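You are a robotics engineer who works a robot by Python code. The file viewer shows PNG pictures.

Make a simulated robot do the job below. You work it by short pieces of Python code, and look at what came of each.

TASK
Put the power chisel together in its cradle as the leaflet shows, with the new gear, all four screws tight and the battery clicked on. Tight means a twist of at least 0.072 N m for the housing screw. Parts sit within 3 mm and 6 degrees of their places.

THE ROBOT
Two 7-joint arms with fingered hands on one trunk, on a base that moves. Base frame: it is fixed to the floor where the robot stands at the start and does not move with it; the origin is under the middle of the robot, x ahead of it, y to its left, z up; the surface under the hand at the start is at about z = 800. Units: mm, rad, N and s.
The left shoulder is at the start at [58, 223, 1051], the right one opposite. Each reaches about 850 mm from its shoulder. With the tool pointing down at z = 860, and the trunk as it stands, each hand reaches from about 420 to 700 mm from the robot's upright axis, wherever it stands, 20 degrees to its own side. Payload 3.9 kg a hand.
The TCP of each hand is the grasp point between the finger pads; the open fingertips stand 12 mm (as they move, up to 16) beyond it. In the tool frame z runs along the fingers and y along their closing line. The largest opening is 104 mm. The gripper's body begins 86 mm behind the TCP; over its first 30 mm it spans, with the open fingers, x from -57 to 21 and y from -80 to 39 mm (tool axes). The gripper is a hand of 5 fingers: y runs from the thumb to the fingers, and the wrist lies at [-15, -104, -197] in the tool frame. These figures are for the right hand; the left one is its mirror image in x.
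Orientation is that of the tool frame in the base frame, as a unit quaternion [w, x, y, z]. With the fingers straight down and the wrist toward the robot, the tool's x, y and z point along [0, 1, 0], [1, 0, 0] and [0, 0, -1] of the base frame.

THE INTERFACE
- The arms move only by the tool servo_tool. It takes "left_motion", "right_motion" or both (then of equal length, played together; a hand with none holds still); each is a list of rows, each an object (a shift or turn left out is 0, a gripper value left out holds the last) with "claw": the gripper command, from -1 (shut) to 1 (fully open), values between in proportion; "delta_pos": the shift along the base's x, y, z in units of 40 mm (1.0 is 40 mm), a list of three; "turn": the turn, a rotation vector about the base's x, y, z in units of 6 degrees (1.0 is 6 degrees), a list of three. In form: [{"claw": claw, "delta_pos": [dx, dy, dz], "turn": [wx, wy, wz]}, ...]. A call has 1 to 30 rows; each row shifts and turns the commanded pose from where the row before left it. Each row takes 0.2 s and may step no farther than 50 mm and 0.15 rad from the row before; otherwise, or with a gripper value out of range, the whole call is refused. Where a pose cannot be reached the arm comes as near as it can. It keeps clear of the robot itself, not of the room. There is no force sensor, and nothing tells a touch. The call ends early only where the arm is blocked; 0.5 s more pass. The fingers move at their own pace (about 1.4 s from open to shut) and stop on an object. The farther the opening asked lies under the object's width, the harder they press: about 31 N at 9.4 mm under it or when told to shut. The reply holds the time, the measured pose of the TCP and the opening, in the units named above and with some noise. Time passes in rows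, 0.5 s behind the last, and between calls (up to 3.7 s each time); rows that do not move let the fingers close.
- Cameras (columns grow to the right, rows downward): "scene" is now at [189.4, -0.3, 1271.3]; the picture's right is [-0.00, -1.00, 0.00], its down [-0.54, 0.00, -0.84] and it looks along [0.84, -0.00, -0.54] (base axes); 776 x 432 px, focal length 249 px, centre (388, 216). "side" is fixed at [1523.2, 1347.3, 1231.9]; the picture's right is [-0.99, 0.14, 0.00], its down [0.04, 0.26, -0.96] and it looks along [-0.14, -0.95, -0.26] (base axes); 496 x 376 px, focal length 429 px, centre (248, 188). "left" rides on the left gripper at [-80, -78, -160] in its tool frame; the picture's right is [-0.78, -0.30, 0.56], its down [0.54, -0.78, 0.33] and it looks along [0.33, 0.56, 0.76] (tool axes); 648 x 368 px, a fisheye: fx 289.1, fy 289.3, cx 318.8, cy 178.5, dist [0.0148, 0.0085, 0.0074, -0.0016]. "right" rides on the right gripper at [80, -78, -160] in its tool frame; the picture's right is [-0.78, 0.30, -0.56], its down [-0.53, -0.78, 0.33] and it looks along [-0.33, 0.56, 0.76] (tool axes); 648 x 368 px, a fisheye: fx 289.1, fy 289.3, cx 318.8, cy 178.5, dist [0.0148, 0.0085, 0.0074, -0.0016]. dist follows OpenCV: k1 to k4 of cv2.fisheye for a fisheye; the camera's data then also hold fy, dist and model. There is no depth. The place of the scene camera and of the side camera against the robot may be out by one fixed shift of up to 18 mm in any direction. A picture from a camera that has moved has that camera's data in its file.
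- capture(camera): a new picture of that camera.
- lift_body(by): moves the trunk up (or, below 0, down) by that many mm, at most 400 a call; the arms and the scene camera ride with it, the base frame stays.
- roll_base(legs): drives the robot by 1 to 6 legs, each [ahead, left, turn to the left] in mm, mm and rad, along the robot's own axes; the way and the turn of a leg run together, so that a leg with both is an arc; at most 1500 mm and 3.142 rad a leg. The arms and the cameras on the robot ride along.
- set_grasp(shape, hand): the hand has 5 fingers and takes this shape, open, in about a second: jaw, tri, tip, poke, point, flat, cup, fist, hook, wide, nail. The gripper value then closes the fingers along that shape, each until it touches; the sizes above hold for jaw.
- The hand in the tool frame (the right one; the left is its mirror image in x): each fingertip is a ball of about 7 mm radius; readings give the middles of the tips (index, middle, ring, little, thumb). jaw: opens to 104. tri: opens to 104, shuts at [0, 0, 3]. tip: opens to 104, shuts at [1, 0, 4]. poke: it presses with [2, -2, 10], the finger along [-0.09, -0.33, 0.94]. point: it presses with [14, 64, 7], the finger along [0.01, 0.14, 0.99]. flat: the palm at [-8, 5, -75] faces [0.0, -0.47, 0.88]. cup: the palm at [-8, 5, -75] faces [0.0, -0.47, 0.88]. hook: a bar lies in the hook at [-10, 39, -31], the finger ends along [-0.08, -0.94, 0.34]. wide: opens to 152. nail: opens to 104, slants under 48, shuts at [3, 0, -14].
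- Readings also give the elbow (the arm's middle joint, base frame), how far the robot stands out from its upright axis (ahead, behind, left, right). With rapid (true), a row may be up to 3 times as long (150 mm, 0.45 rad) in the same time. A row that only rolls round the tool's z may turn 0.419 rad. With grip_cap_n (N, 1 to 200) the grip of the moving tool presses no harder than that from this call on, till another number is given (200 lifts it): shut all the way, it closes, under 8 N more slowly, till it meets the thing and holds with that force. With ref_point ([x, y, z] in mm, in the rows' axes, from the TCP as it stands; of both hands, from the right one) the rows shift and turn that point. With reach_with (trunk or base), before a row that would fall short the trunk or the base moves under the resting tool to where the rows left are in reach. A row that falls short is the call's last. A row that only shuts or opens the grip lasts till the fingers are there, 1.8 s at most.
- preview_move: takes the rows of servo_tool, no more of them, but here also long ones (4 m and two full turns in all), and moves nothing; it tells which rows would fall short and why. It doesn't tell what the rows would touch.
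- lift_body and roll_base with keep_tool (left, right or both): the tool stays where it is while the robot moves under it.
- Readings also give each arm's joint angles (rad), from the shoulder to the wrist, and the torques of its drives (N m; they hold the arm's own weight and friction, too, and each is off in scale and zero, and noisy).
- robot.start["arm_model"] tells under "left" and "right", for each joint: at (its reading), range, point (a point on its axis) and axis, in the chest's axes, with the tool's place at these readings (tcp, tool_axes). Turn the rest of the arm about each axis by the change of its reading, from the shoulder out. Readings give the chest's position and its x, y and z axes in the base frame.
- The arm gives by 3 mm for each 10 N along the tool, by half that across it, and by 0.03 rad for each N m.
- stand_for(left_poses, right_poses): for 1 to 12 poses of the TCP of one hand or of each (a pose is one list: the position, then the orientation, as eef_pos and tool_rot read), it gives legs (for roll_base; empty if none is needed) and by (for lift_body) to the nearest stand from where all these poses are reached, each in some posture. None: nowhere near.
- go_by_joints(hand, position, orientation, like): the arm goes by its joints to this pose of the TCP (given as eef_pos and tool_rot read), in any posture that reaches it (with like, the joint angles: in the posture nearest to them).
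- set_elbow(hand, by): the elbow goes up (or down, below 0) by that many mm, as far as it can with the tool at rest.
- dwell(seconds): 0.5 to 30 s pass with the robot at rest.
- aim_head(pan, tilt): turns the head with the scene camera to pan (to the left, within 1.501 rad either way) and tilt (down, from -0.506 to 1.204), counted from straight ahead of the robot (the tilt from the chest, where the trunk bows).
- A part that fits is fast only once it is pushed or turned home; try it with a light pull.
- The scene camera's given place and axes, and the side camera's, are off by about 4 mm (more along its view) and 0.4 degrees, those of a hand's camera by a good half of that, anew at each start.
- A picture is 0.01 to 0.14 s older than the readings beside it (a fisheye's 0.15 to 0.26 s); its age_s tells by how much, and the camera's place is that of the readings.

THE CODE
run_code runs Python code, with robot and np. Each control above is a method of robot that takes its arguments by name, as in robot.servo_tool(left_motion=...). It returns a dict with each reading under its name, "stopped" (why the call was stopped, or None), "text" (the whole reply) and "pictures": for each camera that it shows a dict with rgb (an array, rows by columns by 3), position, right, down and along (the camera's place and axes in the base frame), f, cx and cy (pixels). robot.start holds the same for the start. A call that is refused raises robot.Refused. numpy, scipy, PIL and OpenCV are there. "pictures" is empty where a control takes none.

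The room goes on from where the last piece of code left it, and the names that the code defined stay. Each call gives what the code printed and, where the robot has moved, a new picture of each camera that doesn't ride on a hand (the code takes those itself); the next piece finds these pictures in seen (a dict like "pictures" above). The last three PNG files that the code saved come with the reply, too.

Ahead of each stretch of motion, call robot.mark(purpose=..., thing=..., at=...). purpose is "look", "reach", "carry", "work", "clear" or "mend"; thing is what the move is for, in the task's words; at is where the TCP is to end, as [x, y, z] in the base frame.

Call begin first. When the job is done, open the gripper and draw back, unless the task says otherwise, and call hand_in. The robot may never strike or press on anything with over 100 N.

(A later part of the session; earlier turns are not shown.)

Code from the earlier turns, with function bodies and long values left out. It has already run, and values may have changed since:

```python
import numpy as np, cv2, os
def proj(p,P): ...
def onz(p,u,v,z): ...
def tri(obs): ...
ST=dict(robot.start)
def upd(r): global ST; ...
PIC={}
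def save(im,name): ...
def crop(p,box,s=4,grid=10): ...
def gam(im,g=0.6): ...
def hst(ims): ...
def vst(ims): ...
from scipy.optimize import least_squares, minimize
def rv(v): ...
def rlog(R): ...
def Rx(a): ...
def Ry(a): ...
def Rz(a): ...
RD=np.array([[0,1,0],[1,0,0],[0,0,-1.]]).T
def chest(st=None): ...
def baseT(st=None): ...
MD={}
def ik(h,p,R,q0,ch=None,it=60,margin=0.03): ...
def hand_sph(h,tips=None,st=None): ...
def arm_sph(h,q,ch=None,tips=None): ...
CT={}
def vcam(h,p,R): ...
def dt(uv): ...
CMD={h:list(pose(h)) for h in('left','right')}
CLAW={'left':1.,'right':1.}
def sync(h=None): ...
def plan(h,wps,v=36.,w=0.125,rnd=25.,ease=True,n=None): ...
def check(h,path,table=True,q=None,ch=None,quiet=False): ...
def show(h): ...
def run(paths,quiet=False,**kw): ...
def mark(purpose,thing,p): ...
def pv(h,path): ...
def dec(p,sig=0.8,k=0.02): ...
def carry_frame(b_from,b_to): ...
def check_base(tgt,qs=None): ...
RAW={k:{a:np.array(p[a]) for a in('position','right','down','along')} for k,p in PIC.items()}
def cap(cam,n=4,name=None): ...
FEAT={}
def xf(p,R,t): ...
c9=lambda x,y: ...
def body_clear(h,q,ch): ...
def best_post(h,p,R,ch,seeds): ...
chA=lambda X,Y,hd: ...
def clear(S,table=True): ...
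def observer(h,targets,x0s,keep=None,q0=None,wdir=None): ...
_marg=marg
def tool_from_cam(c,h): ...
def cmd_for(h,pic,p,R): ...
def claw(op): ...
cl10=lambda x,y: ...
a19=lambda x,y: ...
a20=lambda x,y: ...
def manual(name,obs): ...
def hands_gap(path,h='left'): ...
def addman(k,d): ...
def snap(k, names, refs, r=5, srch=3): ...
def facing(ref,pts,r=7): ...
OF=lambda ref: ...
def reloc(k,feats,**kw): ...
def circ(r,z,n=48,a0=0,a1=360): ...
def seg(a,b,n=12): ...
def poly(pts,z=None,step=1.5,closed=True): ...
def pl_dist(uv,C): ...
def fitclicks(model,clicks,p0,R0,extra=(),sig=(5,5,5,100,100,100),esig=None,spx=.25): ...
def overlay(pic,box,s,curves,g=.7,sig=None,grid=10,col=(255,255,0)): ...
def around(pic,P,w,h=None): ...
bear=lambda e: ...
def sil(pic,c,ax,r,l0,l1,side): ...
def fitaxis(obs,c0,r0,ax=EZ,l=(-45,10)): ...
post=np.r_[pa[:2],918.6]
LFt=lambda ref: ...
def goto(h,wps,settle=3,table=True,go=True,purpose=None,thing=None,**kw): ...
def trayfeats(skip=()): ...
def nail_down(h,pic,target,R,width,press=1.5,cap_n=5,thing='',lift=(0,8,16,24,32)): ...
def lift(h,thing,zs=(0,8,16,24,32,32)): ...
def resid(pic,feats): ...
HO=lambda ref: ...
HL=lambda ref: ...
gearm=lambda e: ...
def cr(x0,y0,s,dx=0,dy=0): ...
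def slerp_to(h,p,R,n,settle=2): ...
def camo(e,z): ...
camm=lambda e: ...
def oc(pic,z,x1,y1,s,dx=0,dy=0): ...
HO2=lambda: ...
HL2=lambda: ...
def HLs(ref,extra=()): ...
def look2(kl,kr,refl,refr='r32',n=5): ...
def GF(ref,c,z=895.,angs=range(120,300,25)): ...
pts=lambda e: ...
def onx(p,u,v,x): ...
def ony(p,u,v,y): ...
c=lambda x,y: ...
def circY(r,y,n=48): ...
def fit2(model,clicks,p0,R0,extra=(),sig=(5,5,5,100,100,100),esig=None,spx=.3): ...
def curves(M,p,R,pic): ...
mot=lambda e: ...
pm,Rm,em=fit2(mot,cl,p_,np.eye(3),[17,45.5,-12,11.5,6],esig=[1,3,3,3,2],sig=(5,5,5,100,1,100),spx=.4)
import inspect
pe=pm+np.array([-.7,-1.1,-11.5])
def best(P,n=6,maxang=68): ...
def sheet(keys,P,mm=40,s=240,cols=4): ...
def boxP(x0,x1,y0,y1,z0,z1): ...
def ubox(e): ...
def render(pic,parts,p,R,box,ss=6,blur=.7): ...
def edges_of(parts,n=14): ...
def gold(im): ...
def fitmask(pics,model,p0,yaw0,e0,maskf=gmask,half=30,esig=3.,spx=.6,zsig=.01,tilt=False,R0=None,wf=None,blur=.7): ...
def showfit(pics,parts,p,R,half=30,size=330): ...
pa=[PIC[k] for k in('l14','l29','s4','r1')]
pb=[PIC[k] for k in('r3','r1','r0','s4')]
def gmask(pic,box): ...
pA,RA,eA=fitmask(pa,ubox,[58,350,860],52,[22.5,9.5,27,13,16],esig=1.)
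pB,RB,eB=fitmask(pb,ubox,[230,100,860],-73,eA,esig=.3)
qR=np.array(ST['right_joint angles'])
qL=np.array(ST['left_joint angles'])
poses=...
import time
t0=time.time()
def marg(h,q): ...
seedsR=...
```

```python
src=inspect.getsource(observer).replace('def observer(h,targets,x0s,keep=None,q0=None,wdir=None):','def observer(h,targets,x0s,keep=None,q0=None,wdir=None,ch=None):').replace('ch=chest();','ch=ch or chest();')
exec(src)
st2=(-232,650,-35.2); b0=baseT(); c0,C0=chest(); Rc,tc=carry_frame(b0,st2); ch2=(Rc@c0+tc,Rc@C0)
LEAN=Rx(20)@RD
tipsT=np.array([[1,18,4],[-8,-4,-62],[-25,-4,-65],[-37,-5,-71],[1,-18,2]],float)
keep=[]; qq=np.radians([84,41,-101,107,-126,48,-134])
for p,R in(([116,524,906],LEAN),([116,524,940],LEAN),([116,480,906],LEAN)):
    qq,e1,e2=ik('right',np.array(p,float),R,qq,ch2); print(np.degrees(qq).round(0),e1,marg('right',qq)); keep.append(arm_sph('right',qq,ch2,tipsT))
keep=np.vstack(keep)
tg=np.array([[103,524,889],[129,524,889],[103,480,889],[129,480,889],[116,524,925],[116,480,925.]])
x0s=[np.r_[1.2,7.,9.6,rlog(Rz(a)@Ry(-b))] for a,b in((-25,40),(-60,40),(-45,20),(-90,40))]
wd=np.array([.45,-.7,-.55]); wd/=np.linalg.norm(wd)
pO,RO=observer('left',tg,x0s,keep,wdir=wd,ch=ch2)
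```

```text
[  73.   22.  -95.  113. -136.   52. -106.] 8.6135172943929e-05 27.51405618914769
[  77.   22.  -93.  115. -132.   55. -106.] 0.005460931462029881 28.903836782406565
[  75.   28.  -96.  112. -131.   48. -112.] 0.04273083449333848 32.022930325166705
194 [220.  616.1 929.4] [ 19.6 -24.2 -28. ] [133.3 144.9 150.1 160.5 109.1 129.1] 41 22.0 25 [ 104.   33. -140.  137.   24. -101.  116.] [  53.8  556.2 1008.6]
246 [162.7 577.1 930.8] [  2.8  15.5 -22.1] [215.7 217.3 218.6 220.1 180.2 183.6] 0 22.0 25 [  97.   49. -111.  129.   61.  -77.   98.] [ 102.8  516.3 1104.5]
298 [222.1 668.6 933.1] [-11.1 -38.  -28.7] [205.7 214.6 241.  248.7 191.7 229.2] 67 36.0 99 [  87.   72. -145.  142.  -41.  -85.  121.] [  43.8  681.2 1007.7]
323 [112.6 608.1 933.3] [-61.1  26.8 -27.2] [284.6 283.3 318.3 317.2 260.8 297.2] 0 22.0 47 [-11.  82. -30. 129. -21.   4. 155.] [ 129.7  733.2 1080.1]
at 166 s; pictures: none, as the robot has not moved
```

```python
def obs2(h,targets,camc,keep,ch,wdir,q0=None,N=1500,spread=50,seed=0,ww=100,clr=22,kpm=25,tips=None,top=3,wq=.05):
    rng=np.random.default_rng(seed); q0=np.array(ST[h+'_joint angles']) if q0 is None else q0; H=hand_sph(h,tips)
    def cost(x,ret=False,fast=False):
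        R=rv(x[3:])@RD; p=x[:3]*100-R@CT[h][0]; c=vcam(h,p,R); uv=proj(c,targets)
        if h=='left': uv=np.c_[637.6-uv[:,0],uv[:,1]]
        v=targets-c['position']; d=np.linalg.norm(v,axis=1); pen=np.maximum(12-dt(uv),0).sum()*3
        base=d.mean()+10*np.sum(x[3:]**2)+ww*(1-(v/d[:,None]).mean(0)@wdir)
        if fast: S=np.c_[p+H[:,:3]@R.T,H[:,3]]
        else:
            q,e1,e2=ik(h,p,R,q0,ch,it=20); S=arm_sph(h,q,ch,tips); pen+=10*e1+1000*e2+5*max(15-marg(h,q),0)+5*max(20-body_clear(h,q,ch),0); base+=wq*np.degrees(np.abs(q-q0)).max()
        cl=min(v_[0] for v_ in clear(S).values()); kp=min((np.linalg.norm(S[:,None,:3]-keep[None,:,:3],axis=2)-S[:,None,3]-keep[None,:,3]).min(),99)
        pen+=10*max(clr-cl,0)+10*max(kpm-kp,0)
        if ret: return p,R,d.round(),round(pen),cl,round(kp),np.degrees(q).round(0),c['position']
        return base+pen
    X=np.c_[(np.array(camc)+rng.normal(size=(N,3))*spread)/100,rng.normal(size=(N,3))*[.6,.6,.9]]
    f=np.array([cost(x,fast=True) for x in X]); X=X[np.argsort(f)[:60]]; f=np.array([cost(x) for x in X]); res=[]
    for x0 in X[np.argsort(f)[:top]]:
        o=minimize(cost,x0,method='Nelder-Mead',options=dict(maxfev=500,initial_simplex=np.vstack([x0,x0+np.eye(6)*.15]))); res.append((o.fun,cost(o.x,True)))
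    res.sort(key=lambda t:t[0])
    for f,t in res: print(round(f),t[0],np.degrees(rlog(t[1]@RD.T)),*t[2:])
    return res[0][1][:2]
def chs(st): Rc,tc=carry_frame(baseT(),st); c0,C0=chest(); return (Rc@c0+tc,Rc@C0)
t0=time.time(); SOL={}
for st in[(-232,650,-35.2),(-300,640,-35.2),(-300,580,-20)]:
    ch=chs(st); keep=[]; qq=np.radians([84,41,-101,107,-126,48,-134]); print(st)
    for p,R in(([116,524,906],LEAN),([116,524,940],LEAN),([116,480,906],LEAN)):
        qq,e1,e2=ik('right',np.array(p,float),R,qq,ch); keep.append(arm_sph('right',qq,ch,tipsT))
    for p,R in(([230,98,885],Rz(-72)@LEAN),([59.5,350,885],Rz(-120)@LEAN)):
        s=best_post('right',p,R,ch,[qq]); print('  ',round(s[0]),None if s[1] is None else np.degrees(s[1]).round(0))
    SOL[st]=obs2('left',tg,[40,620,990],np.vstack(keep),ch,wd)
print(time.time()-t0)
```

```text
(-232, 650, -35.2)
   34 [  85.   23. -110.   59. -126.   47.  -76.]
   20 [  97.    3. -124.  105. -105.   95.   15.]
203 [227.5 586.  960.1] [ 16.1 -63.6 -31.9] [ 92. 112. 121. 137.  93. 122.] 58 22.0 33 [  61.   46. -116.  130.  -50. -112.   78.] [ 36.8 572.2 929.9]
224 [216.8 607.4 923. ] [ -8.5 -41.5 -16.3] [135. 150. 160. 172. 119. 146.] 63 22.0 57 [  72.   47. -127.  136.  -26. -113.  122.] [ 36.9 584.1 990.6]
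252 [-70.5 522.2 906.6] [-54.7  41.2 -76. ] [202. 214. 227. 238. 182. 210.] 0 22.0 25 [  72.   49. -120.  121.    9.   13.  108.] [  20.4  625.7 1042.5]
(-300, 640, -35.2)
   4 [  85.    3. -124.   29.  -98.   39.  -92.]
   20 [  95.   -3. -122.   88. -104.   95.    5.]
200 [223.7 574.9 955.9] [ 10.2 -60.5 -22.8] [ 90. 111. 107. 125.  86. 104.] 62 22.0 25 [  76.   43. -127.  122.  -32. -112.  102.] [ 33.6 540.5 943.3]
212 [197.  531.6 930.4] [-29.3 -25.2 -50.7] [182. 189. 211. 217. 159. 191.] 0 22.0 28 [  92.   66. -132.  120.  -42.  -35.  140.] [  64.5  630.1 1031.5]
213 [201.3 602.6 922.4] [ 21.2 -18.5 -42.9] [152. 165. 170. 182. 131. 152.] 37 22.0 25 [ 108.   47. -139.  131.   21.  -76.   90.] [  34.8  570.8 1016. ]
(-300, 580, -20)
   34 [  88.   33. -113.   70. -130.   55.  -61.]
   20 [  98.    2. -125.   98.  -95.   95.   21.]
196 [195.7 535.  931.3] [-23.2 -27.9 -37.6] [172. 182. 194. 203. 149. 174.] 0 22.0 25 [  94.   52. -132.  121.  -29.  -46.  133.] [  42.   593.7 1033.3]
205 [213.6 595.6 930.1] [ -3.2 -53.1 -10.7] [106. 126. 124. 141.  97. 116.] 62 22.0 37 [  89.   30. -144.  120.  -19. -109.  135.] [ 28.3 548.1 960.1]
211 [176.9 625.1 927.8] [ 20.7 -19.7 -27.9] [157. 172. 172. 186. 138. 156.] 31 22.0 25 [ 106.   37. -138.  132.   20.  -83.  100.] [  17.7  559.1 1016. ]
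28.502969980239868
at 166 s; pictures: none, as the robot has not moved
```

```python
for st in[(-232,650,-35.2),(-290,590,-22)]:
    ch=chs(st); keep=[]; qq=np.radians([84,41,-101,107,-126,48,-134]); print(st)
    for p,R in(([116,524,906],LEAN),([116,524,940],LEAN),([116,480,906],LEAN)):
        qq,e1,e2=ik('right',np.array(p,float),R,qq,ch); keep.append(arm_sph('right',qq,ch,tipsT))
    SOL[st]=obs2('left',tg,[50,660,1020],np.vstack(keep),ch,wd,clr=32,kpm=45,top=5,wq=.4,ww=150)
```

```text
(-232, 650, -35.2)
258 [215.5 610.4 961. ] [ 19.7 -48.  -31.3] [128. 145. 152. 167. 117. 143.] 61 35.0 46 [  55.   49. -102.  139.  -34. -112.   70.] [ 24.8 579.  973.8]
271 [208.1 597.3 945.4] [ -7.  -47.3 -18.1] [142. 158. 163. 178. 127. 151.] 63 32.0 54 [  59.   49. -112.  137.  -38. -113.  106.] [ 21.8 575.7 993.3]
273 [223.5 554.7 991.7] [ -8.5 -59.1 -38.1] [143. 157. 168. 181. 127. 155.] 59 39.0 45 [  90.   43. -144.  136.  -40. -106.  113.] [ 33.4 591.1 994.7]
278 [249.4 610.3 905.8] [-29.2 -14.9 -11.5] [197. 196. 224. 223. 167. 198.] 23 32.0 83 [  92.   66. -137.  134.  -13.  -66.  146.] [ 124.6  631.8 1052.2]
332 [191.8 597.8 937.6] [-15.6 -11.1 -53.2] [235. 240. 263. 267. 209. 241.] 44 32.0 54 [ 109.   74. -141.  138.    5.  -36.   95.] [  74.1  661.2 1077.6]
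(-290, 590, -22)
220 [231.7 622.6 908.1] [-10.  -15.7 -20.9] [177. 180. 202. 205. 148. 177.] 0 32.0 49 [  99.   58. -132.  123.    6.  -52.  113.] [  95.   608.9 1044.6]
225 [-46.5 556.3 921.1] [-21.1  71.4  65.5] [152. 152. 179. 179. 122. 155.] 0 32.0 48 [ 56.  56. -78. 129.  96. -68. 154.] [ 114.6  604.6 1016.9]
230 [232.7 616.5 909.6] [-19.2 -16.2  -9. ] [183. 185. 207. 208. 152. 180.] 0 32.0 48 [  95.   58. -129.  124.    2.  -58.  129.] [ 103.8  604.8 1053.6]
263 [211.9 544.8 973.6] [-20.1 -32.8 -49. ] [201. 209. 226. 233. 176. 204.] 0 32.0 45 [ 100.   59. -132.  123.  -33.  -36.  125.] [  56.1  623.3 1057.6]
304 [150.3 718.6 941.7] [  2.8  16.7 -10.7] [254. 255. 277. 278. 223. 249.] 0 32.0 75 [ 103.   71. -115.  128.   65.  -71.   74.] [ 106.3  642.3 1114. ]
at 166 s; pictures: none, as the robot has not moved
```

```python
st2=(-290,590,-22); pO,RO=SOL[st2]
Rc,tc=carry_frame(st2,baseT())   # post-roll -> pre-roll
pl=Rc@(pO+[0,12,60])+tc; Rl=Rc@RO
pr=Rc@np.array([150,90,965.])+tc; Rrr=Rc@Rz(-72)@LEAN
print(pl,pr,np.degrees(rlog(Rl@RD.T)),np.degrees(rlog(Rrr@RD.T)))
p,R=CMD['left']; 
rel_=[(p+[0,0,3],R,-1),(p+[0,0,5.3],R,-1),(p+[0,0,5.3],R,claw(38)),(p+[0,0,5.3],R,claw(38))]
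sv=CMD['left'],CLAW['left']; CMD['left']=[rel_[-1][0],R]; CLAW['left']=claw(38)
pathL=plan('left',[(p+[0,0,55],R,None,22),(pl,Rl,claw(20))]); CMD['left'],CLAW['left']=sv
pathL+=[pathL[-1]]
qL2=check('left',pathL)
pathR=plan('right',[(pr,Rrr,None)]); pathR+=[pathR[-1]]; qR2=check('right',pathR)
pv('right',pathR); pv('left',pathL)
leg=check_base(st2,{'left':qL2,'right':qR2})
```

```text
[290.5 795.  968.1] [ 86.2 283.6 965. ] [-11.8 -14.6 -34.1] [ 16.2 -14.9 -84.3]
left 12 rows; ik err 0.0 q [ 103.   66. -123.  129.   19.  -53.   98.] {'cradle': (18.0, 0, 0), 'table': (50.0, 0, 0)}
right 19 rows; ik err 0.0 q [  45.   34.  -31.   95. -162.   90. -100.] {'leaf': (38.0, 4, 0), 'cradle': (28.0, 16, 0), 'table': (47.0, 16, 0)}
every row is in reach
every row is in reach
 base left {'leaf': (48.0, 0, 12), 'cradle': (73.0, 16, 12), 'lid': (63.0, 4, 0)}
 base right {}
 legs 613.0 423.0 max X -228.0 leg [80.027, -277.308, 0.231]
at 166 s; pictures: scene, side
```

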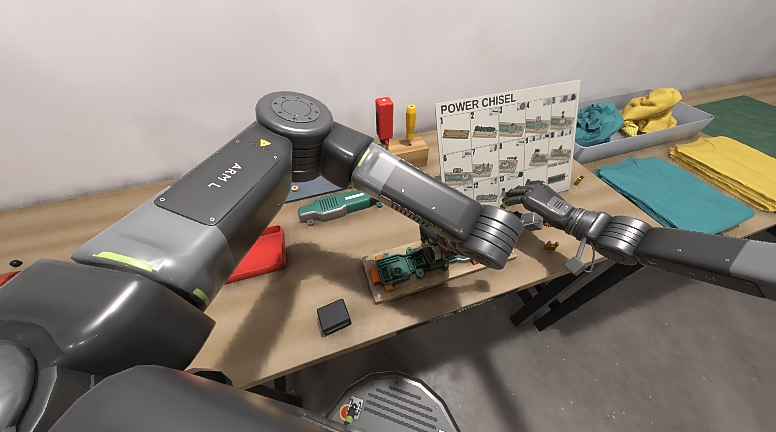

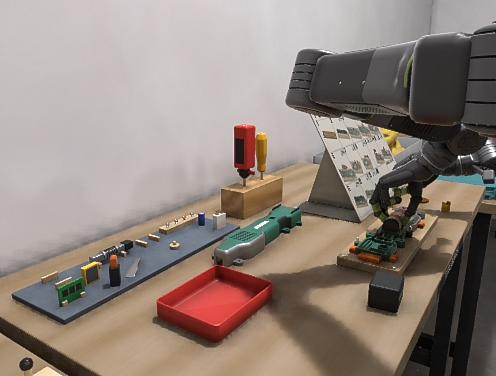

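```python
mark('clear','motor',pl)
run({'left':rel_[:3]},quiet=True,grip_cap_n=40)
run({'left':pathL})
R3=cap('right',4,'r44'); reloc('r44',HO('r43'),srch=(4,2),sig=(2.5,5),spx=.1)
save(overlay(R3,(30,0,230,240),4,curves(mot(em),pe-[0,0,.6],np.eye(3),R3),grid=20),'b.png')
```

```text
left at [289.  793.5 967.7] rot [-11.6 -14.6 -33.9] err [-1.5 -1.5 -0.4] [0.15, -0.08, 0.21] open 20.9 q [ 102.   66. -122.  129.   19.  -54.   98.] elbow [ 204. 1196. 1228.] t 171.8
localize 13 of 14 med 0.09 max 0.39 shift [-1.4 -1.2  0.8] mrad [0.3 0.8 0.2]
at 172 s; pictures: scene, side, b.png
```

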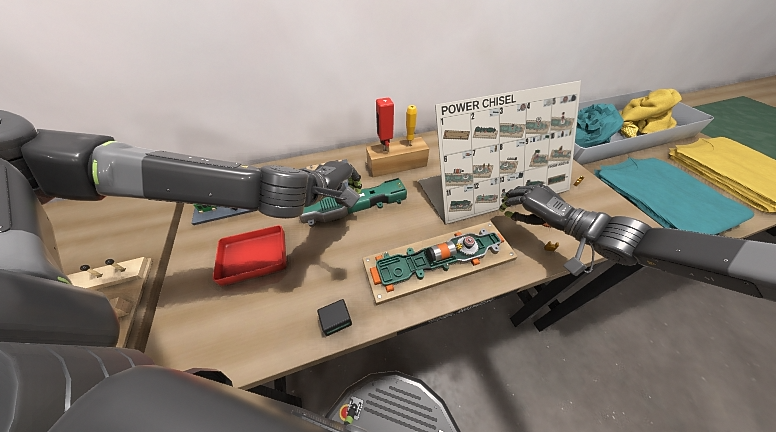

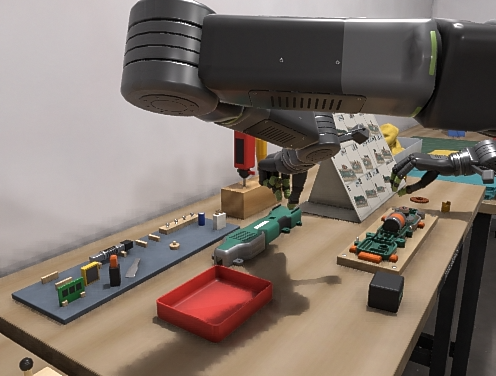

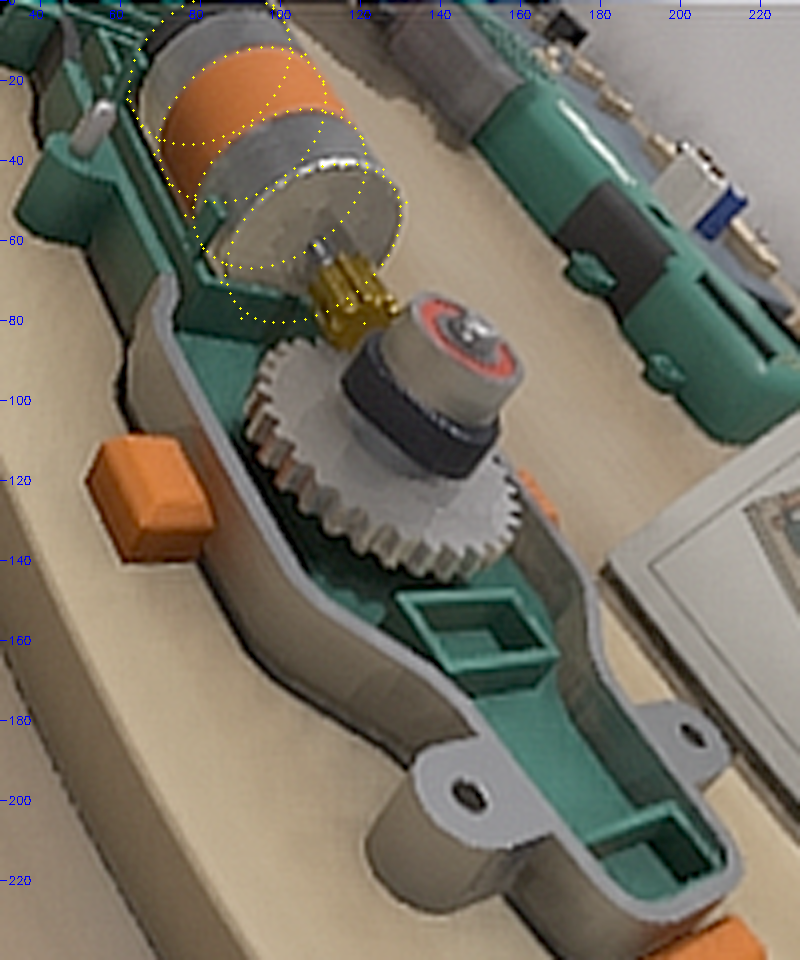

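```python
cap('left',5,'l45'); cap('scene',4,'s10'); cap('side',4,'d10')
save(gam(crop(PIC['l45'],(0,0,648,368),2,20),.7),'a.png')
mark('reach','bushing',[230,98,885])
run({'right':pathR})
upd(robot.set_grasp(shape='tip',hand='right')); CLAW['right']=1.; print(ST['right_fingertips'])
leg=check_base(st2)
```

```text
right at [ 85.  283.1 965.6] rot [ 15.9 -15.1 -84.3] err [-1.2 -0.4  0.6] [-0.32, 0.05, -0.02] open 4.8 q [  45.   36.  -32.   96. -161.   90.  -98.] elbow [-285.  409. 1029.] t 175.9
[[-0.3, 58.4, 2.1], [-8.8, -3.1, -45.4], [-25.6, -7.3, -51.4], [-35.6, -9.0, -56.3], [0.1, -58.2, 1.8]]
 base left {'leaf': (52.0, 0, 12), 'cradle': (71.0, 16, 12), 'lid': (61.0, 4, 0)}
 base right {}
 legs 613.0 423.0 max X -228.0 leg [80.027, -277.308, 0.231]
at 177 s; pictures: scene, side, a.png
```

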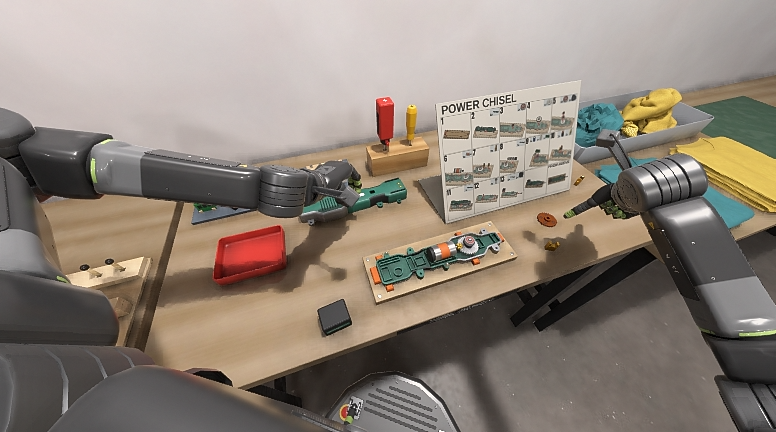

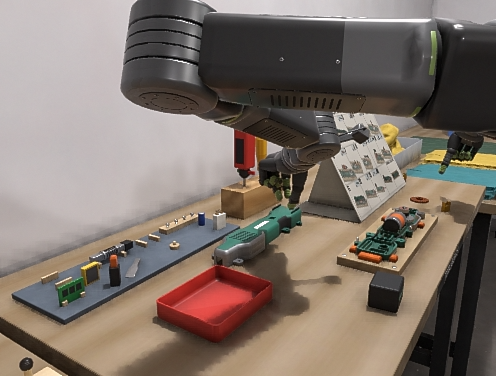

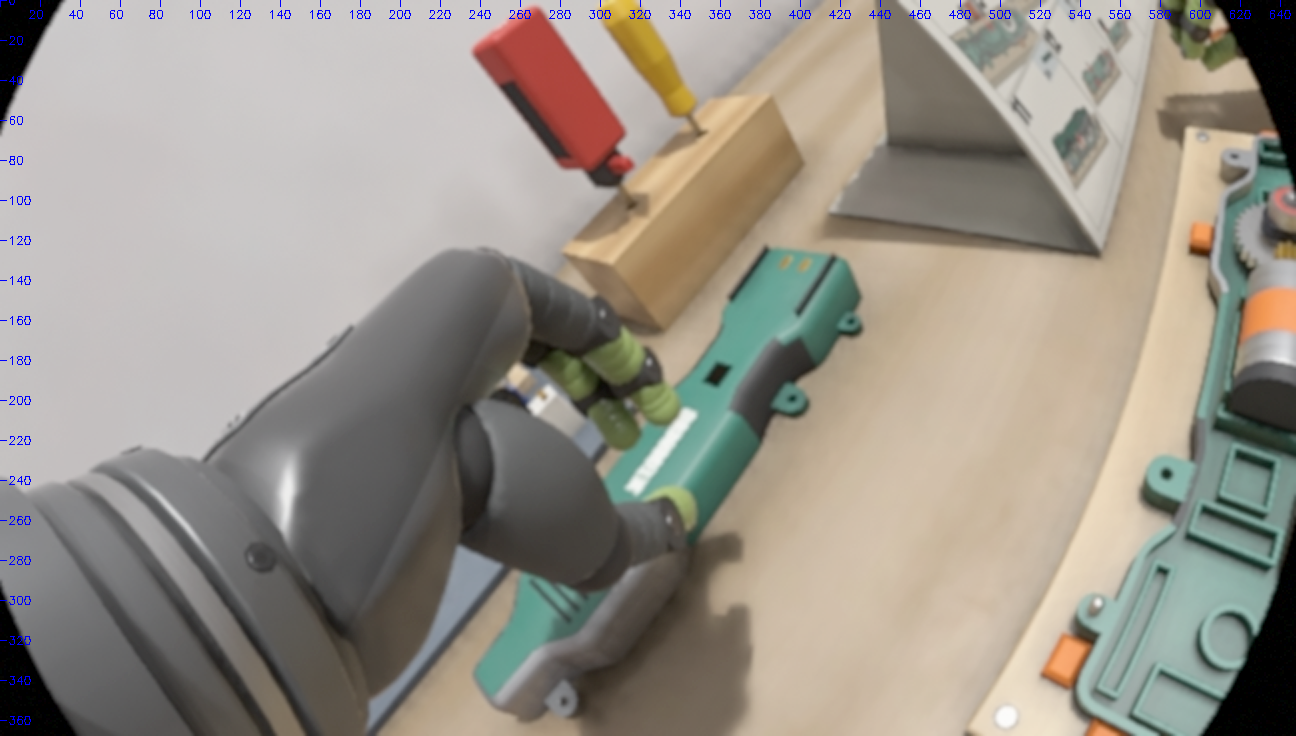

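```python
cap('right',5,'r45')
r=upd(robot.roll_base(legs=[leg])); sync(); print(r['stopped'],baseT()); show('left'); show('right')
cap('right',5,'r46'); cap('left',5,'l46'); cap('scene',4,'s11')
save(gam(crop(PIC['r45'],(0,0,648,368),2,20),.7),'a.png'); save(gam(crop(PIC['r46'],(0,0,648,368),2,20),.7),'b.png'); save(gam(crop(PIC['l46'],(0,0,648,368),2,20),.7),'c.png')
```

```text
None [-289.6  592.3  -22.3]
left at [228.7 633.5 966.6] rot [ -9.7 -15.8 -20.9] err [0. 0. 0.] [0.0, 0.0, 0.0] open 20.9 q [ 103.   66. -123.  129.   19.  -54.   98.] elbow [  53. 1005. 1231.] t 179.2
right at [147.   90.7 964.6] rot [ 17.2 -12.6 -71.4] err [0. 0. 0.] [0.0, 0.0, 0.0] open 98.5 q [  45.   36.  -32.   95. -161.   90.  -99.] elbow [-241.  135. 1029.] t 179.2
at 179 s; pictures: scene, side, a.png, b.png, c.png
```

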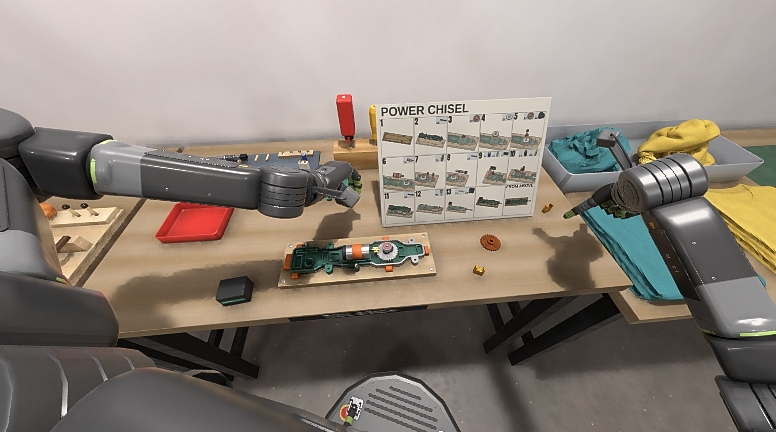

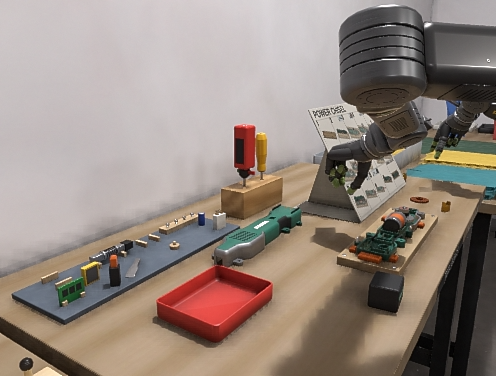

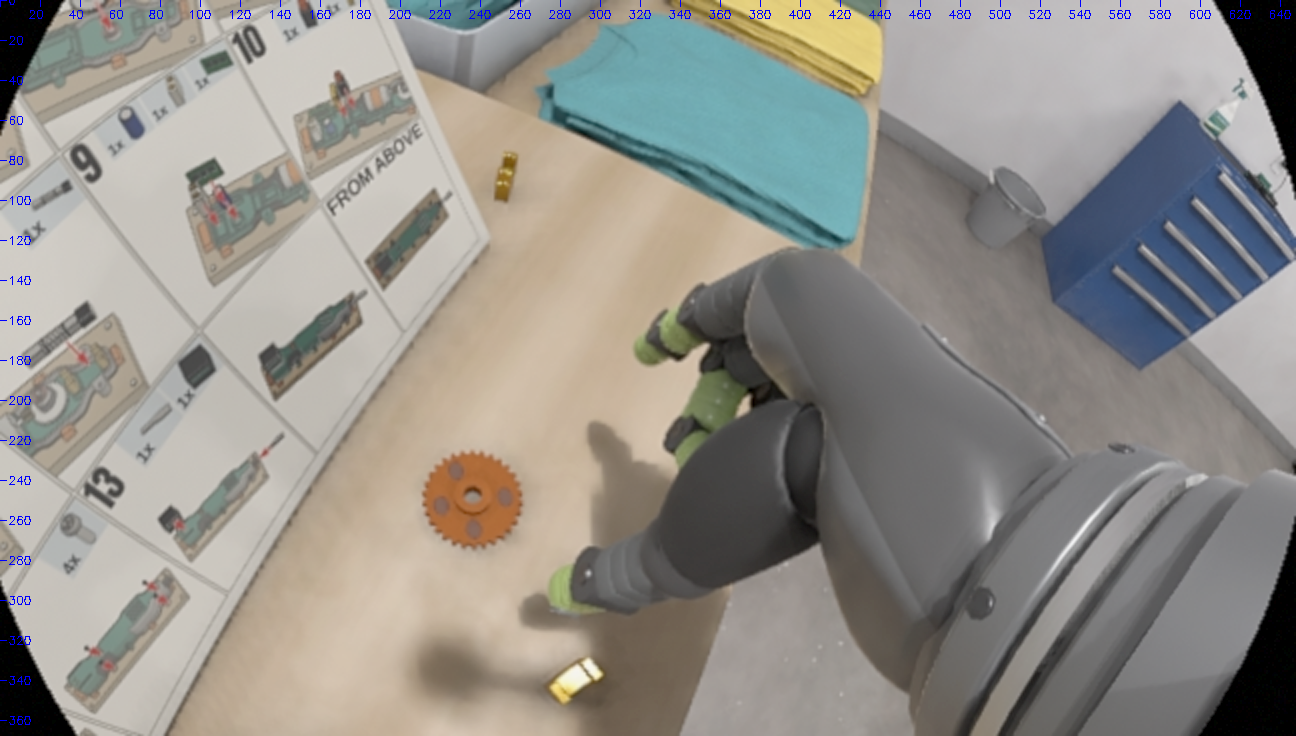

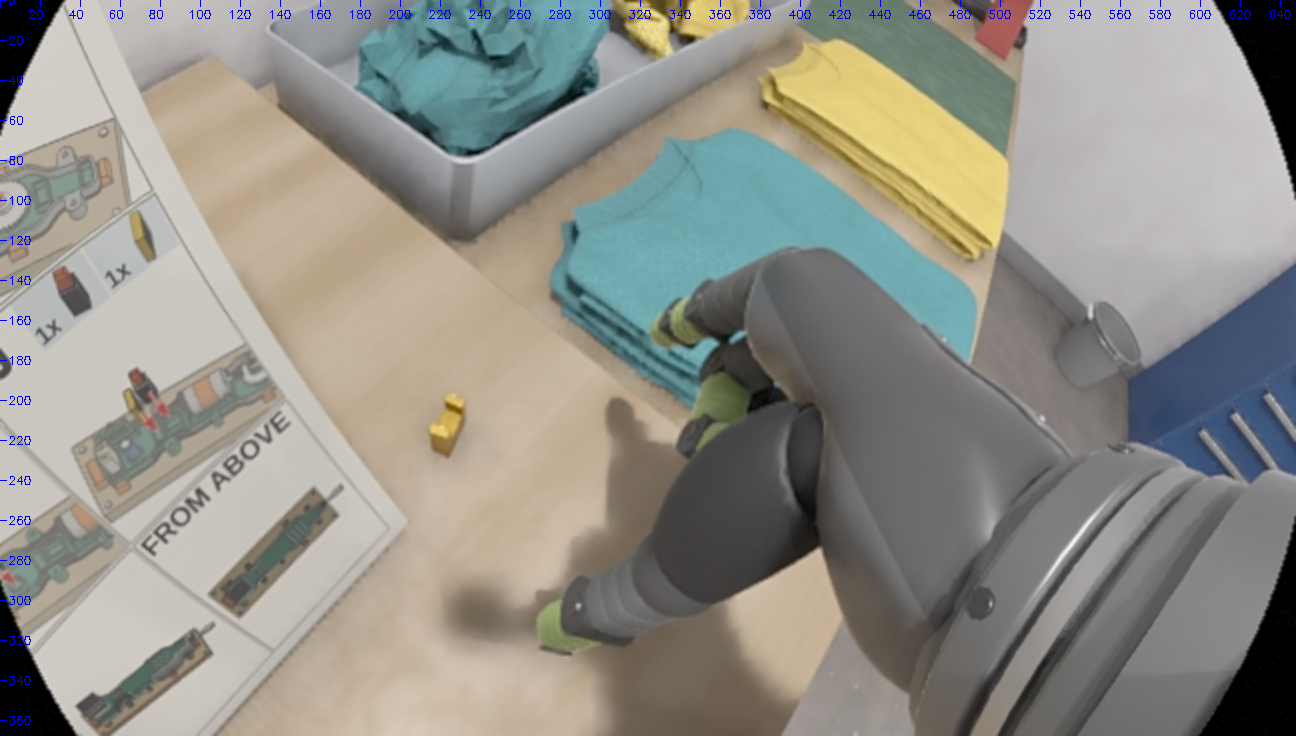

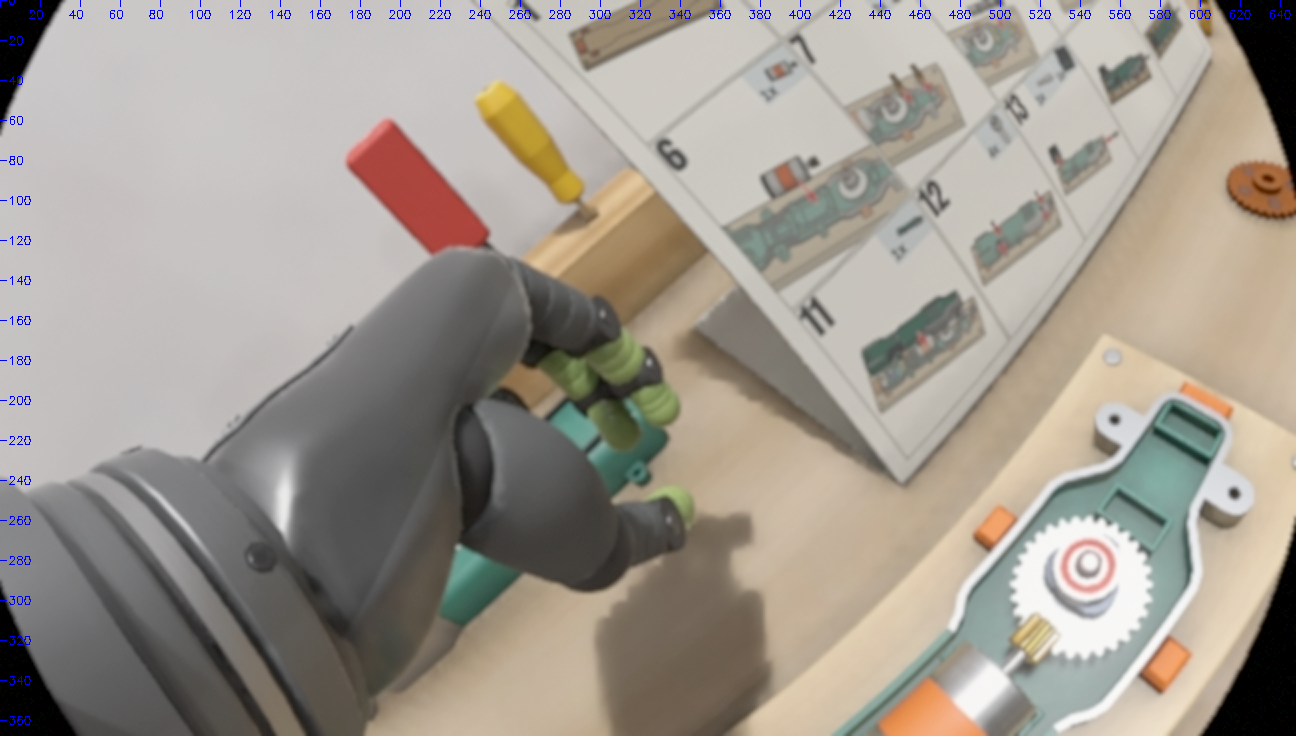

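```python
pb=[PIC[k] for k in('r46','r45','r3','s4')]
pB,RB,eB=fitmask(pb,ubox,[230.3,98.3,860],-72,[21.5,9.2,26,13.3,16],esig=.5)
save(showfit(pb,ubox(eB),pB,RB),'a.png')
pa=[PIC[k] for k in('r45','l14','s4','r1')]
pA,RA,eA=fitmask(pa,ubox,[59.5,350,860],58,eB,esig=.3)
save(showfit(pa,ubox(eA),pA,RA),'b.png')
reloc('l46',HLs('l44'),srch=(5,2),sig=(2.5,4),spx=.1)
print(hst, vst)
save(np.hstack([gam(crop(dec(PIC['r44'],.8),(120,135,230,235),6,10),.7),gam(crop(dec(PIC['l46'],1.),(535,185,635,285),6,10),.7)]),'c.png')
```

```text
fit [230.44, 96.67, 860.0] rot [0.0, -0.0, -71.6] e [20.7, 8.1, 25.1, 12.6, 16.3] sd [0.37, 0.37, 0.01, 0.01, 0.01, 0.25] off [[1.6, -1.2], [-0.8, 0.2], [-1.8, -1.0], [-1.3, 0.4]] rms 0.34
fit [60.31, 350.69, 860.0] rot [0.0, 0.0, 50.7] e [20.6, 3.7, 26.6, 11.8, 18.6] sd [0.32, 0.34, 0.01, 0.01, 0.01, 0.25] off [[3.0, 4.9], [1.1, 2.4], [-1.7, 1.2], [2.4, 0.5]] rms 0.71
localize 7 of 16 med 0.48 max 0.95 shift [-0.4  2.5  0.3] mrad [-0.3  1.4 -3.8]
<function hst at 0x7f59c5e54680> <function vst at 0x7f59c5e54720>
at 179 s; pictures: a.png, b.png, c.png
```

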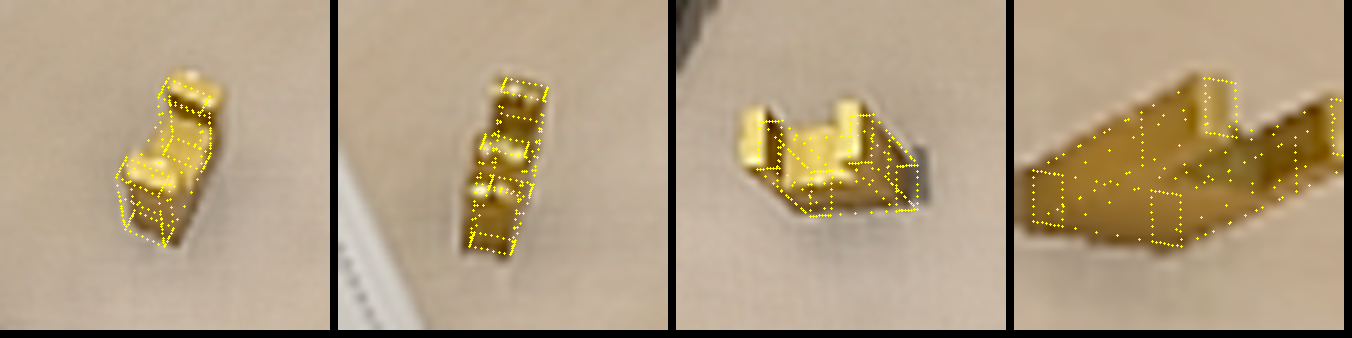

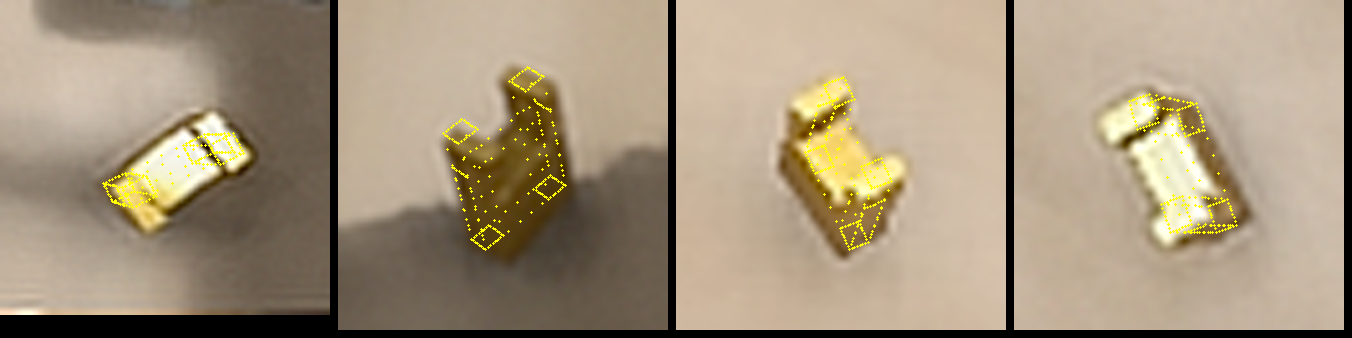

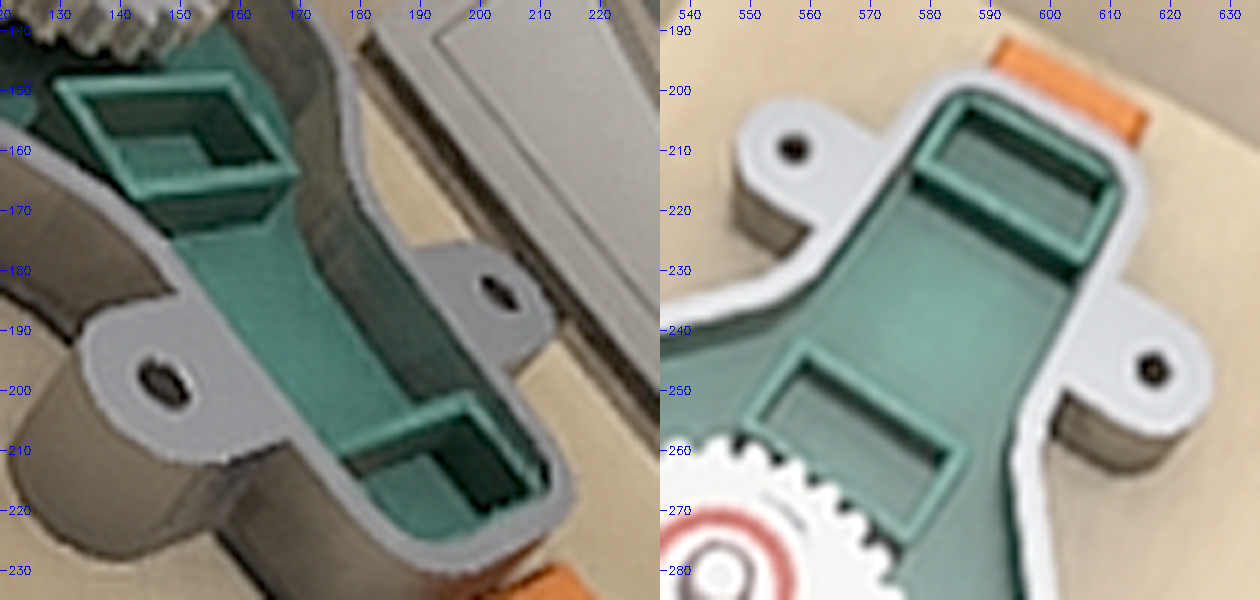

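```python
def resect(k,Ps,uv,sig=(2.5,4),spx=.2):
    p=PIC[k]; c0=p['position']; mk=lambda x:xf(p,rv(x[3:]/1000),c0+x[:3]-rv(x[3:]/1000)@c0); sg=np.r_[np.ones(3)*sig[0],np.ones(3)*sig[1]]
    Ps=np.array(Ps,float); uv=np.array(uv,float)
    x=least_squares(lambda x:np.r_[((proj(mk(x),Ps)-uv)/spx).ravel(),x/sg],np.zeros(6),loss='soft_l1').x; q=mk(x)
    PIC[k].update({a:q[a] for a in('position','right','down','along')}); RAW.pop(k,None); print('resect',x.round(1),(proj(q,Ps)-uv).round(1).tolist()); return PIC[k]
c1=cr(120,135,6); c2=cr(535,185,6,660)
H1,H4=[FEAT[n]['P'] for n in('m_h1','m_h4')]; print(H1,H4,post)
hn=np.array([88.5,496.3,891]); hf=np.array([143.4,496.5,891])
print([onz(PIC['r44'],*u,891).round(2).tolist() for u in c1([(163,385),(498,291)])],[onz(PIC['l46'],*u,891).round(2).tolist() for u in c2([(1153,370),(793,148)])],onz(PIC['l46'],*c2([(718,575)])[0],918.6))
hn,hf=[onz(PIC['r44'],*u,891) for u in c1([(163,385),(498,291)])]
resect('l46',[hn,hf,[115.9,558.3,918.6]],c2([(1153,370),(793,148),(718,575)]))
for a,b in zip(c1([(65,87),(228,80),(290,175),(138,193),(465,398)]),c2([(908,537),(749,421),(803,347),(958,452),(921,163)])):
    X,e=tri([(PIC['r44'],*a),(PIC['l46'],*b)]); print(X.round(2).tolist(),e)
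print([onz(PIC['l46'],*u,888.7).round(2).tolist() for u in c2([(921,163),(1082,260),(967,92),(1120,185)])])
```

```text
[ 88.9 496.3 891.1] [143.8 496.5 891.5] [115.9 558.3 918.6]
[[88.96, 496.32, 891.0], [144.6, 496.9, 891.0]] [[88.6, 496.2, 891.0], [144.06, 496.11, 891.0]] [116.3 558.5 918.6]
resect [-1.  -1.3 -0.8  3.3 -1.4  8.6] [[0.0, 0.1], [-0.6, -0.0], [0.2, -0.0]]
[103.6, 530.9, 889.25] [array([-0.1, -0. ]), array([-0. , -0.1])]
[128.27, 530.75, 889.37] [array([-0.2, -0. ]), array([-0. , -0.1])]
[128.5, 518.03, 888.4] [array([-0.4, -0.1]), array([-0. , -0.4])]
[104.57, 518.01, 888.54] [array([-0.4, -0.1]), array([-0. , -0.4])]
[128.89, 487.26, 888.74] [array([-0.2, -0. ]), array([-0. , -0.2])]
[[128.81, 487.38, 888.7], [103.81, 487.3, 888.7], [128.56, 474.39, 888.7], [104.3, 475.0, 888.7]]
at 179 s; pictures: none, as the robot has not moved
```

```python
P1=np.array([116.2,524.4,881.]); P2=np.array([116.4,481.,881.]); EU=np.array([21.2,9.,26,13,16])
pB,RB,_=fitmask([PIC['r46']],ubox,[230.4,97,860],-72,EU,esig=.01,spx=.01)
Rg=Rz(-72)@LEAN; PIN=np.array([.6,0,3.3])
pg=pB+[0,0,20.5]-Rg@PIN; print(pg)
path=goto('right',[(pg+[-8,-3,38],Rg,claw(46)),(pg+[0,0,24],Rg,claw(42),15)],settle=4,go=False); pv('right',path)
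mark('reach','bushing',pg); run({'right':path},grip_cap_n=40)
Rr=cap('right',5,'r47'); print(ST['right_fingertips'])
p_,R_,_=fitmask([Rr],ubox,pB,-72,EU,esig=.01,spx=.01)
save(overlay(Rr,(250,160,390,300),6,[p_+edges_of(ubox(EU),8)@R_.T],grid=20),'a.png')
```

```text
fit [230.03, 94.61, 860.0] rot [0.0, -0.0, -69.0] e [21.2, 9.0, 26.0, 13.0, 16.0] sd [0.06, 0.07, 0.01, 0.01, 0.01, 0.37] off [[-0.0, 0.0]] rms 0.36
[228.4  94.1 883.4]
right 9 rows; ik err 0.0 q [  54.   27.  -45.   71. -162.   75.  -95.] {'leaf': (11.0, 16, 4), 'table': (37.0, 16, 4)}
every row is in reach
right at [229.2  94.9 908.5] rot [ 17.  -12.7 -71.2] err [0.8 0.8 1.1] [-0.28, 0.07, 0.02] open 43.7 q [  61.   31.  -58.   71. -155.   73.  -87.] elbow [-183.  137. 1076.] t 181.1
[[0.1, 28.4, 3.7], [-9.4, -3.9, -47.2], [-24.5, -7.6, -54.7], [-37.3, -7.6, -62.9], [0.3, -29.1, 3.2]]
fit [229.78, 95.83, 860.0] rot [-0.0, -0.0, -74.0] e [21.2, 9.0, 26.0, 13.0, 16.0] sd [0.03, 0.06, 0.01, 0.01, 0.01, 0.23] off [[-0.0, -0.0]] rms 0.61
at 181 s; pictures: scene, side, a.png
```

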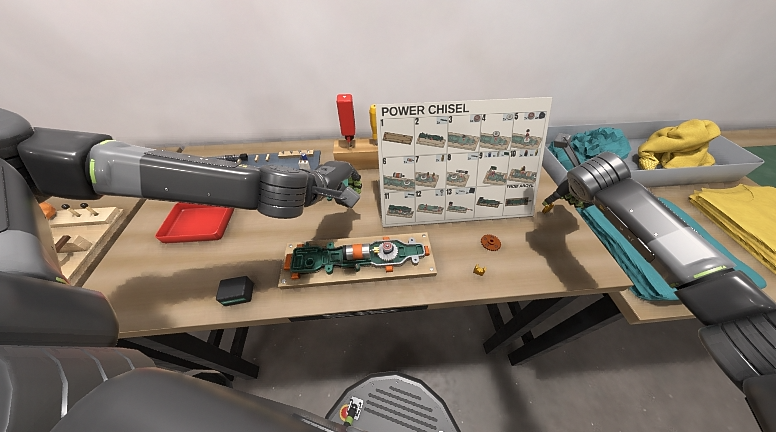

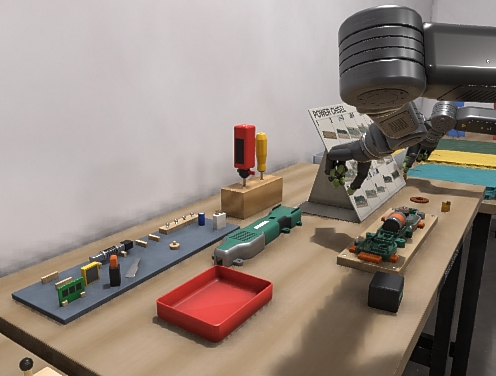

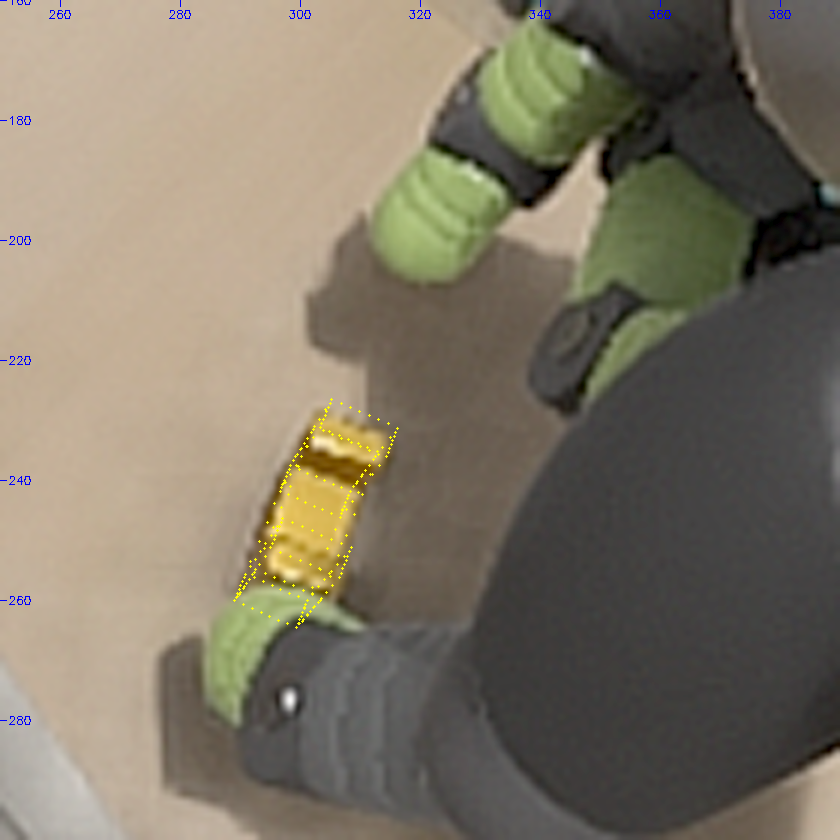

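```python
save(gam(crop(dec(Rr,.8),(280,218,328,272),16,10),.9),'a.png'); print(tool_from_cam(Rr,'right')[0],np.degrees(rlog(tool_from_cam(Rr,'right')[1]@Rg.T)))
```

```text
[230.8  94.7 907.4] [-0.1  0.  -0.1]
at 181 s; pictures: a.png
```

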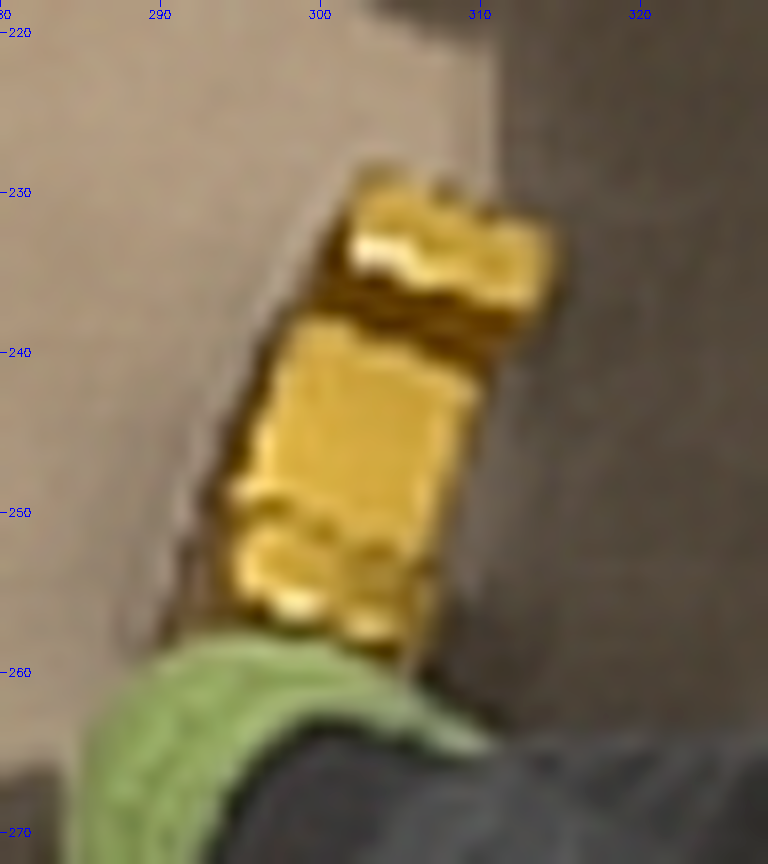

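```python
c1=cr(280,218,16)
Q=np.array([onz(Rr,*u,886) for u in c1([(368,165),(560,232),(532,318),(345,255),(245,512),(432,578),(405,660),(222,598)])]); print(Q)
cen=Q.mean(0); ax=Q[:4].mean(0)-Q[4:].mean(0); yaw=np.degrees(np.arctan2(ax[1],ax[0])); tt=(Q[[0,3,4,7]]-Q[[1,2,5,6]]).mean(0)
print(cen,yaw,np.degrees(np.arctan2(tt[1],tt[0]))-90,'W',np.linalg.norm(Q[:2].mean(0)-Q[6:].mean(0)),'gap',np.linalg.norm(Q[2:4].mean(0)-Q[4:6].mean(0)),'T',np.linalg.norm(tt))
for k in('r46','r45'): print(k,proj(PIC[k],cen))
cam_=[tool_from_cam(cap('right',1),'right')[0] for _ in range(6)]; print(np.mean(cam_,0),np.std(cam_,0),CMD['right'][0])
```

```text
[[237.5  89.2 886. ]
 [228.6  85.8 886. ]
 [227.1  90.1 886. ]
 [235.6  93.5 886. ]
 [231.7 106.4 886. ]
 [223.3 103.3 886. ]
 [221.9 107.2 886. ]
 [230.  110.3 886. ]]
[229.5  98.2 886. ] -72.36985321087104 -69.21731253567064 W 22.39311629961745 gap 13.611327618665475 T 9.085327458655781
r46 [221.2 210.2]
r45 [254.8  81.7]
[230.8  94.7 907.4] [0. 0. 0.] [228.4  94.1 907.4]
at 181 s; pictures: none, as the robot has not moved
```

```python
EU=np.array([22,9.,25.6,13.5,16])
Rg=Rz(-71.3)@LEAN
pg,Rg_=cmd_for('right',Rr,np.array([229.4,97.8,880.3])-Rg@PIN,Rg); print(pg)
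mark('reach','bushing',pg)
p0=CMD['right'][0].copy()
run({'right':[(np.r_[p0[:2]+(pg[:2]-p0[:2])*a,pg[2]+(p0[2]-pg[2])*b],Rg_,claw(c)) for a,b,c in((.7,.8,40),(1,.45,38),(1,.15,36),(1,0,34),(1,0,34))]},grip_cap_n=15)
G0=cap('right',4,'r48')
run({'right':[(pg,Rg_,-1)]*3}); print(ST['right_fingertips'])
G1=cap('right',5,'r49')
save(np.hstack([gam(crop(dec(g,.8),(275,190,345,270),9,10),.8) for g in(G0,G1)]),'a.png')
```

```text
[225.5  96.7 883.2]
right at [226.9  99.1 883.1] rot [ 17.2 -12.4 -70.3] err [ 1.5  2.4 -0.1] [-0.22, 0.13, 0.14] open 35.3 q [  59.   31.  -61.   70. -155.   69.  -86.] elbow [-186.  137. 1070.] t 182.2
right at [226.9  99.1 883.4] rot [ 17.1 -12.3 -70.2] err [1.5 2.4 0.2] [-0.3, 0.21, 0.24] open 18.9 q [  59.   32.  -61.   70. -155.   69.  -86.] elbow [-186.  137. 1070.] t 183.9
[[0.7, 14.2, 3.9], [-8.9, -2.9, -52.6], [-25.3, -7.0, -60.7], [-35.8, -8.1, -66.1], [-0.2, -17.4, 2.6]]
at 184 s; pictures: scene, side, a.png
```

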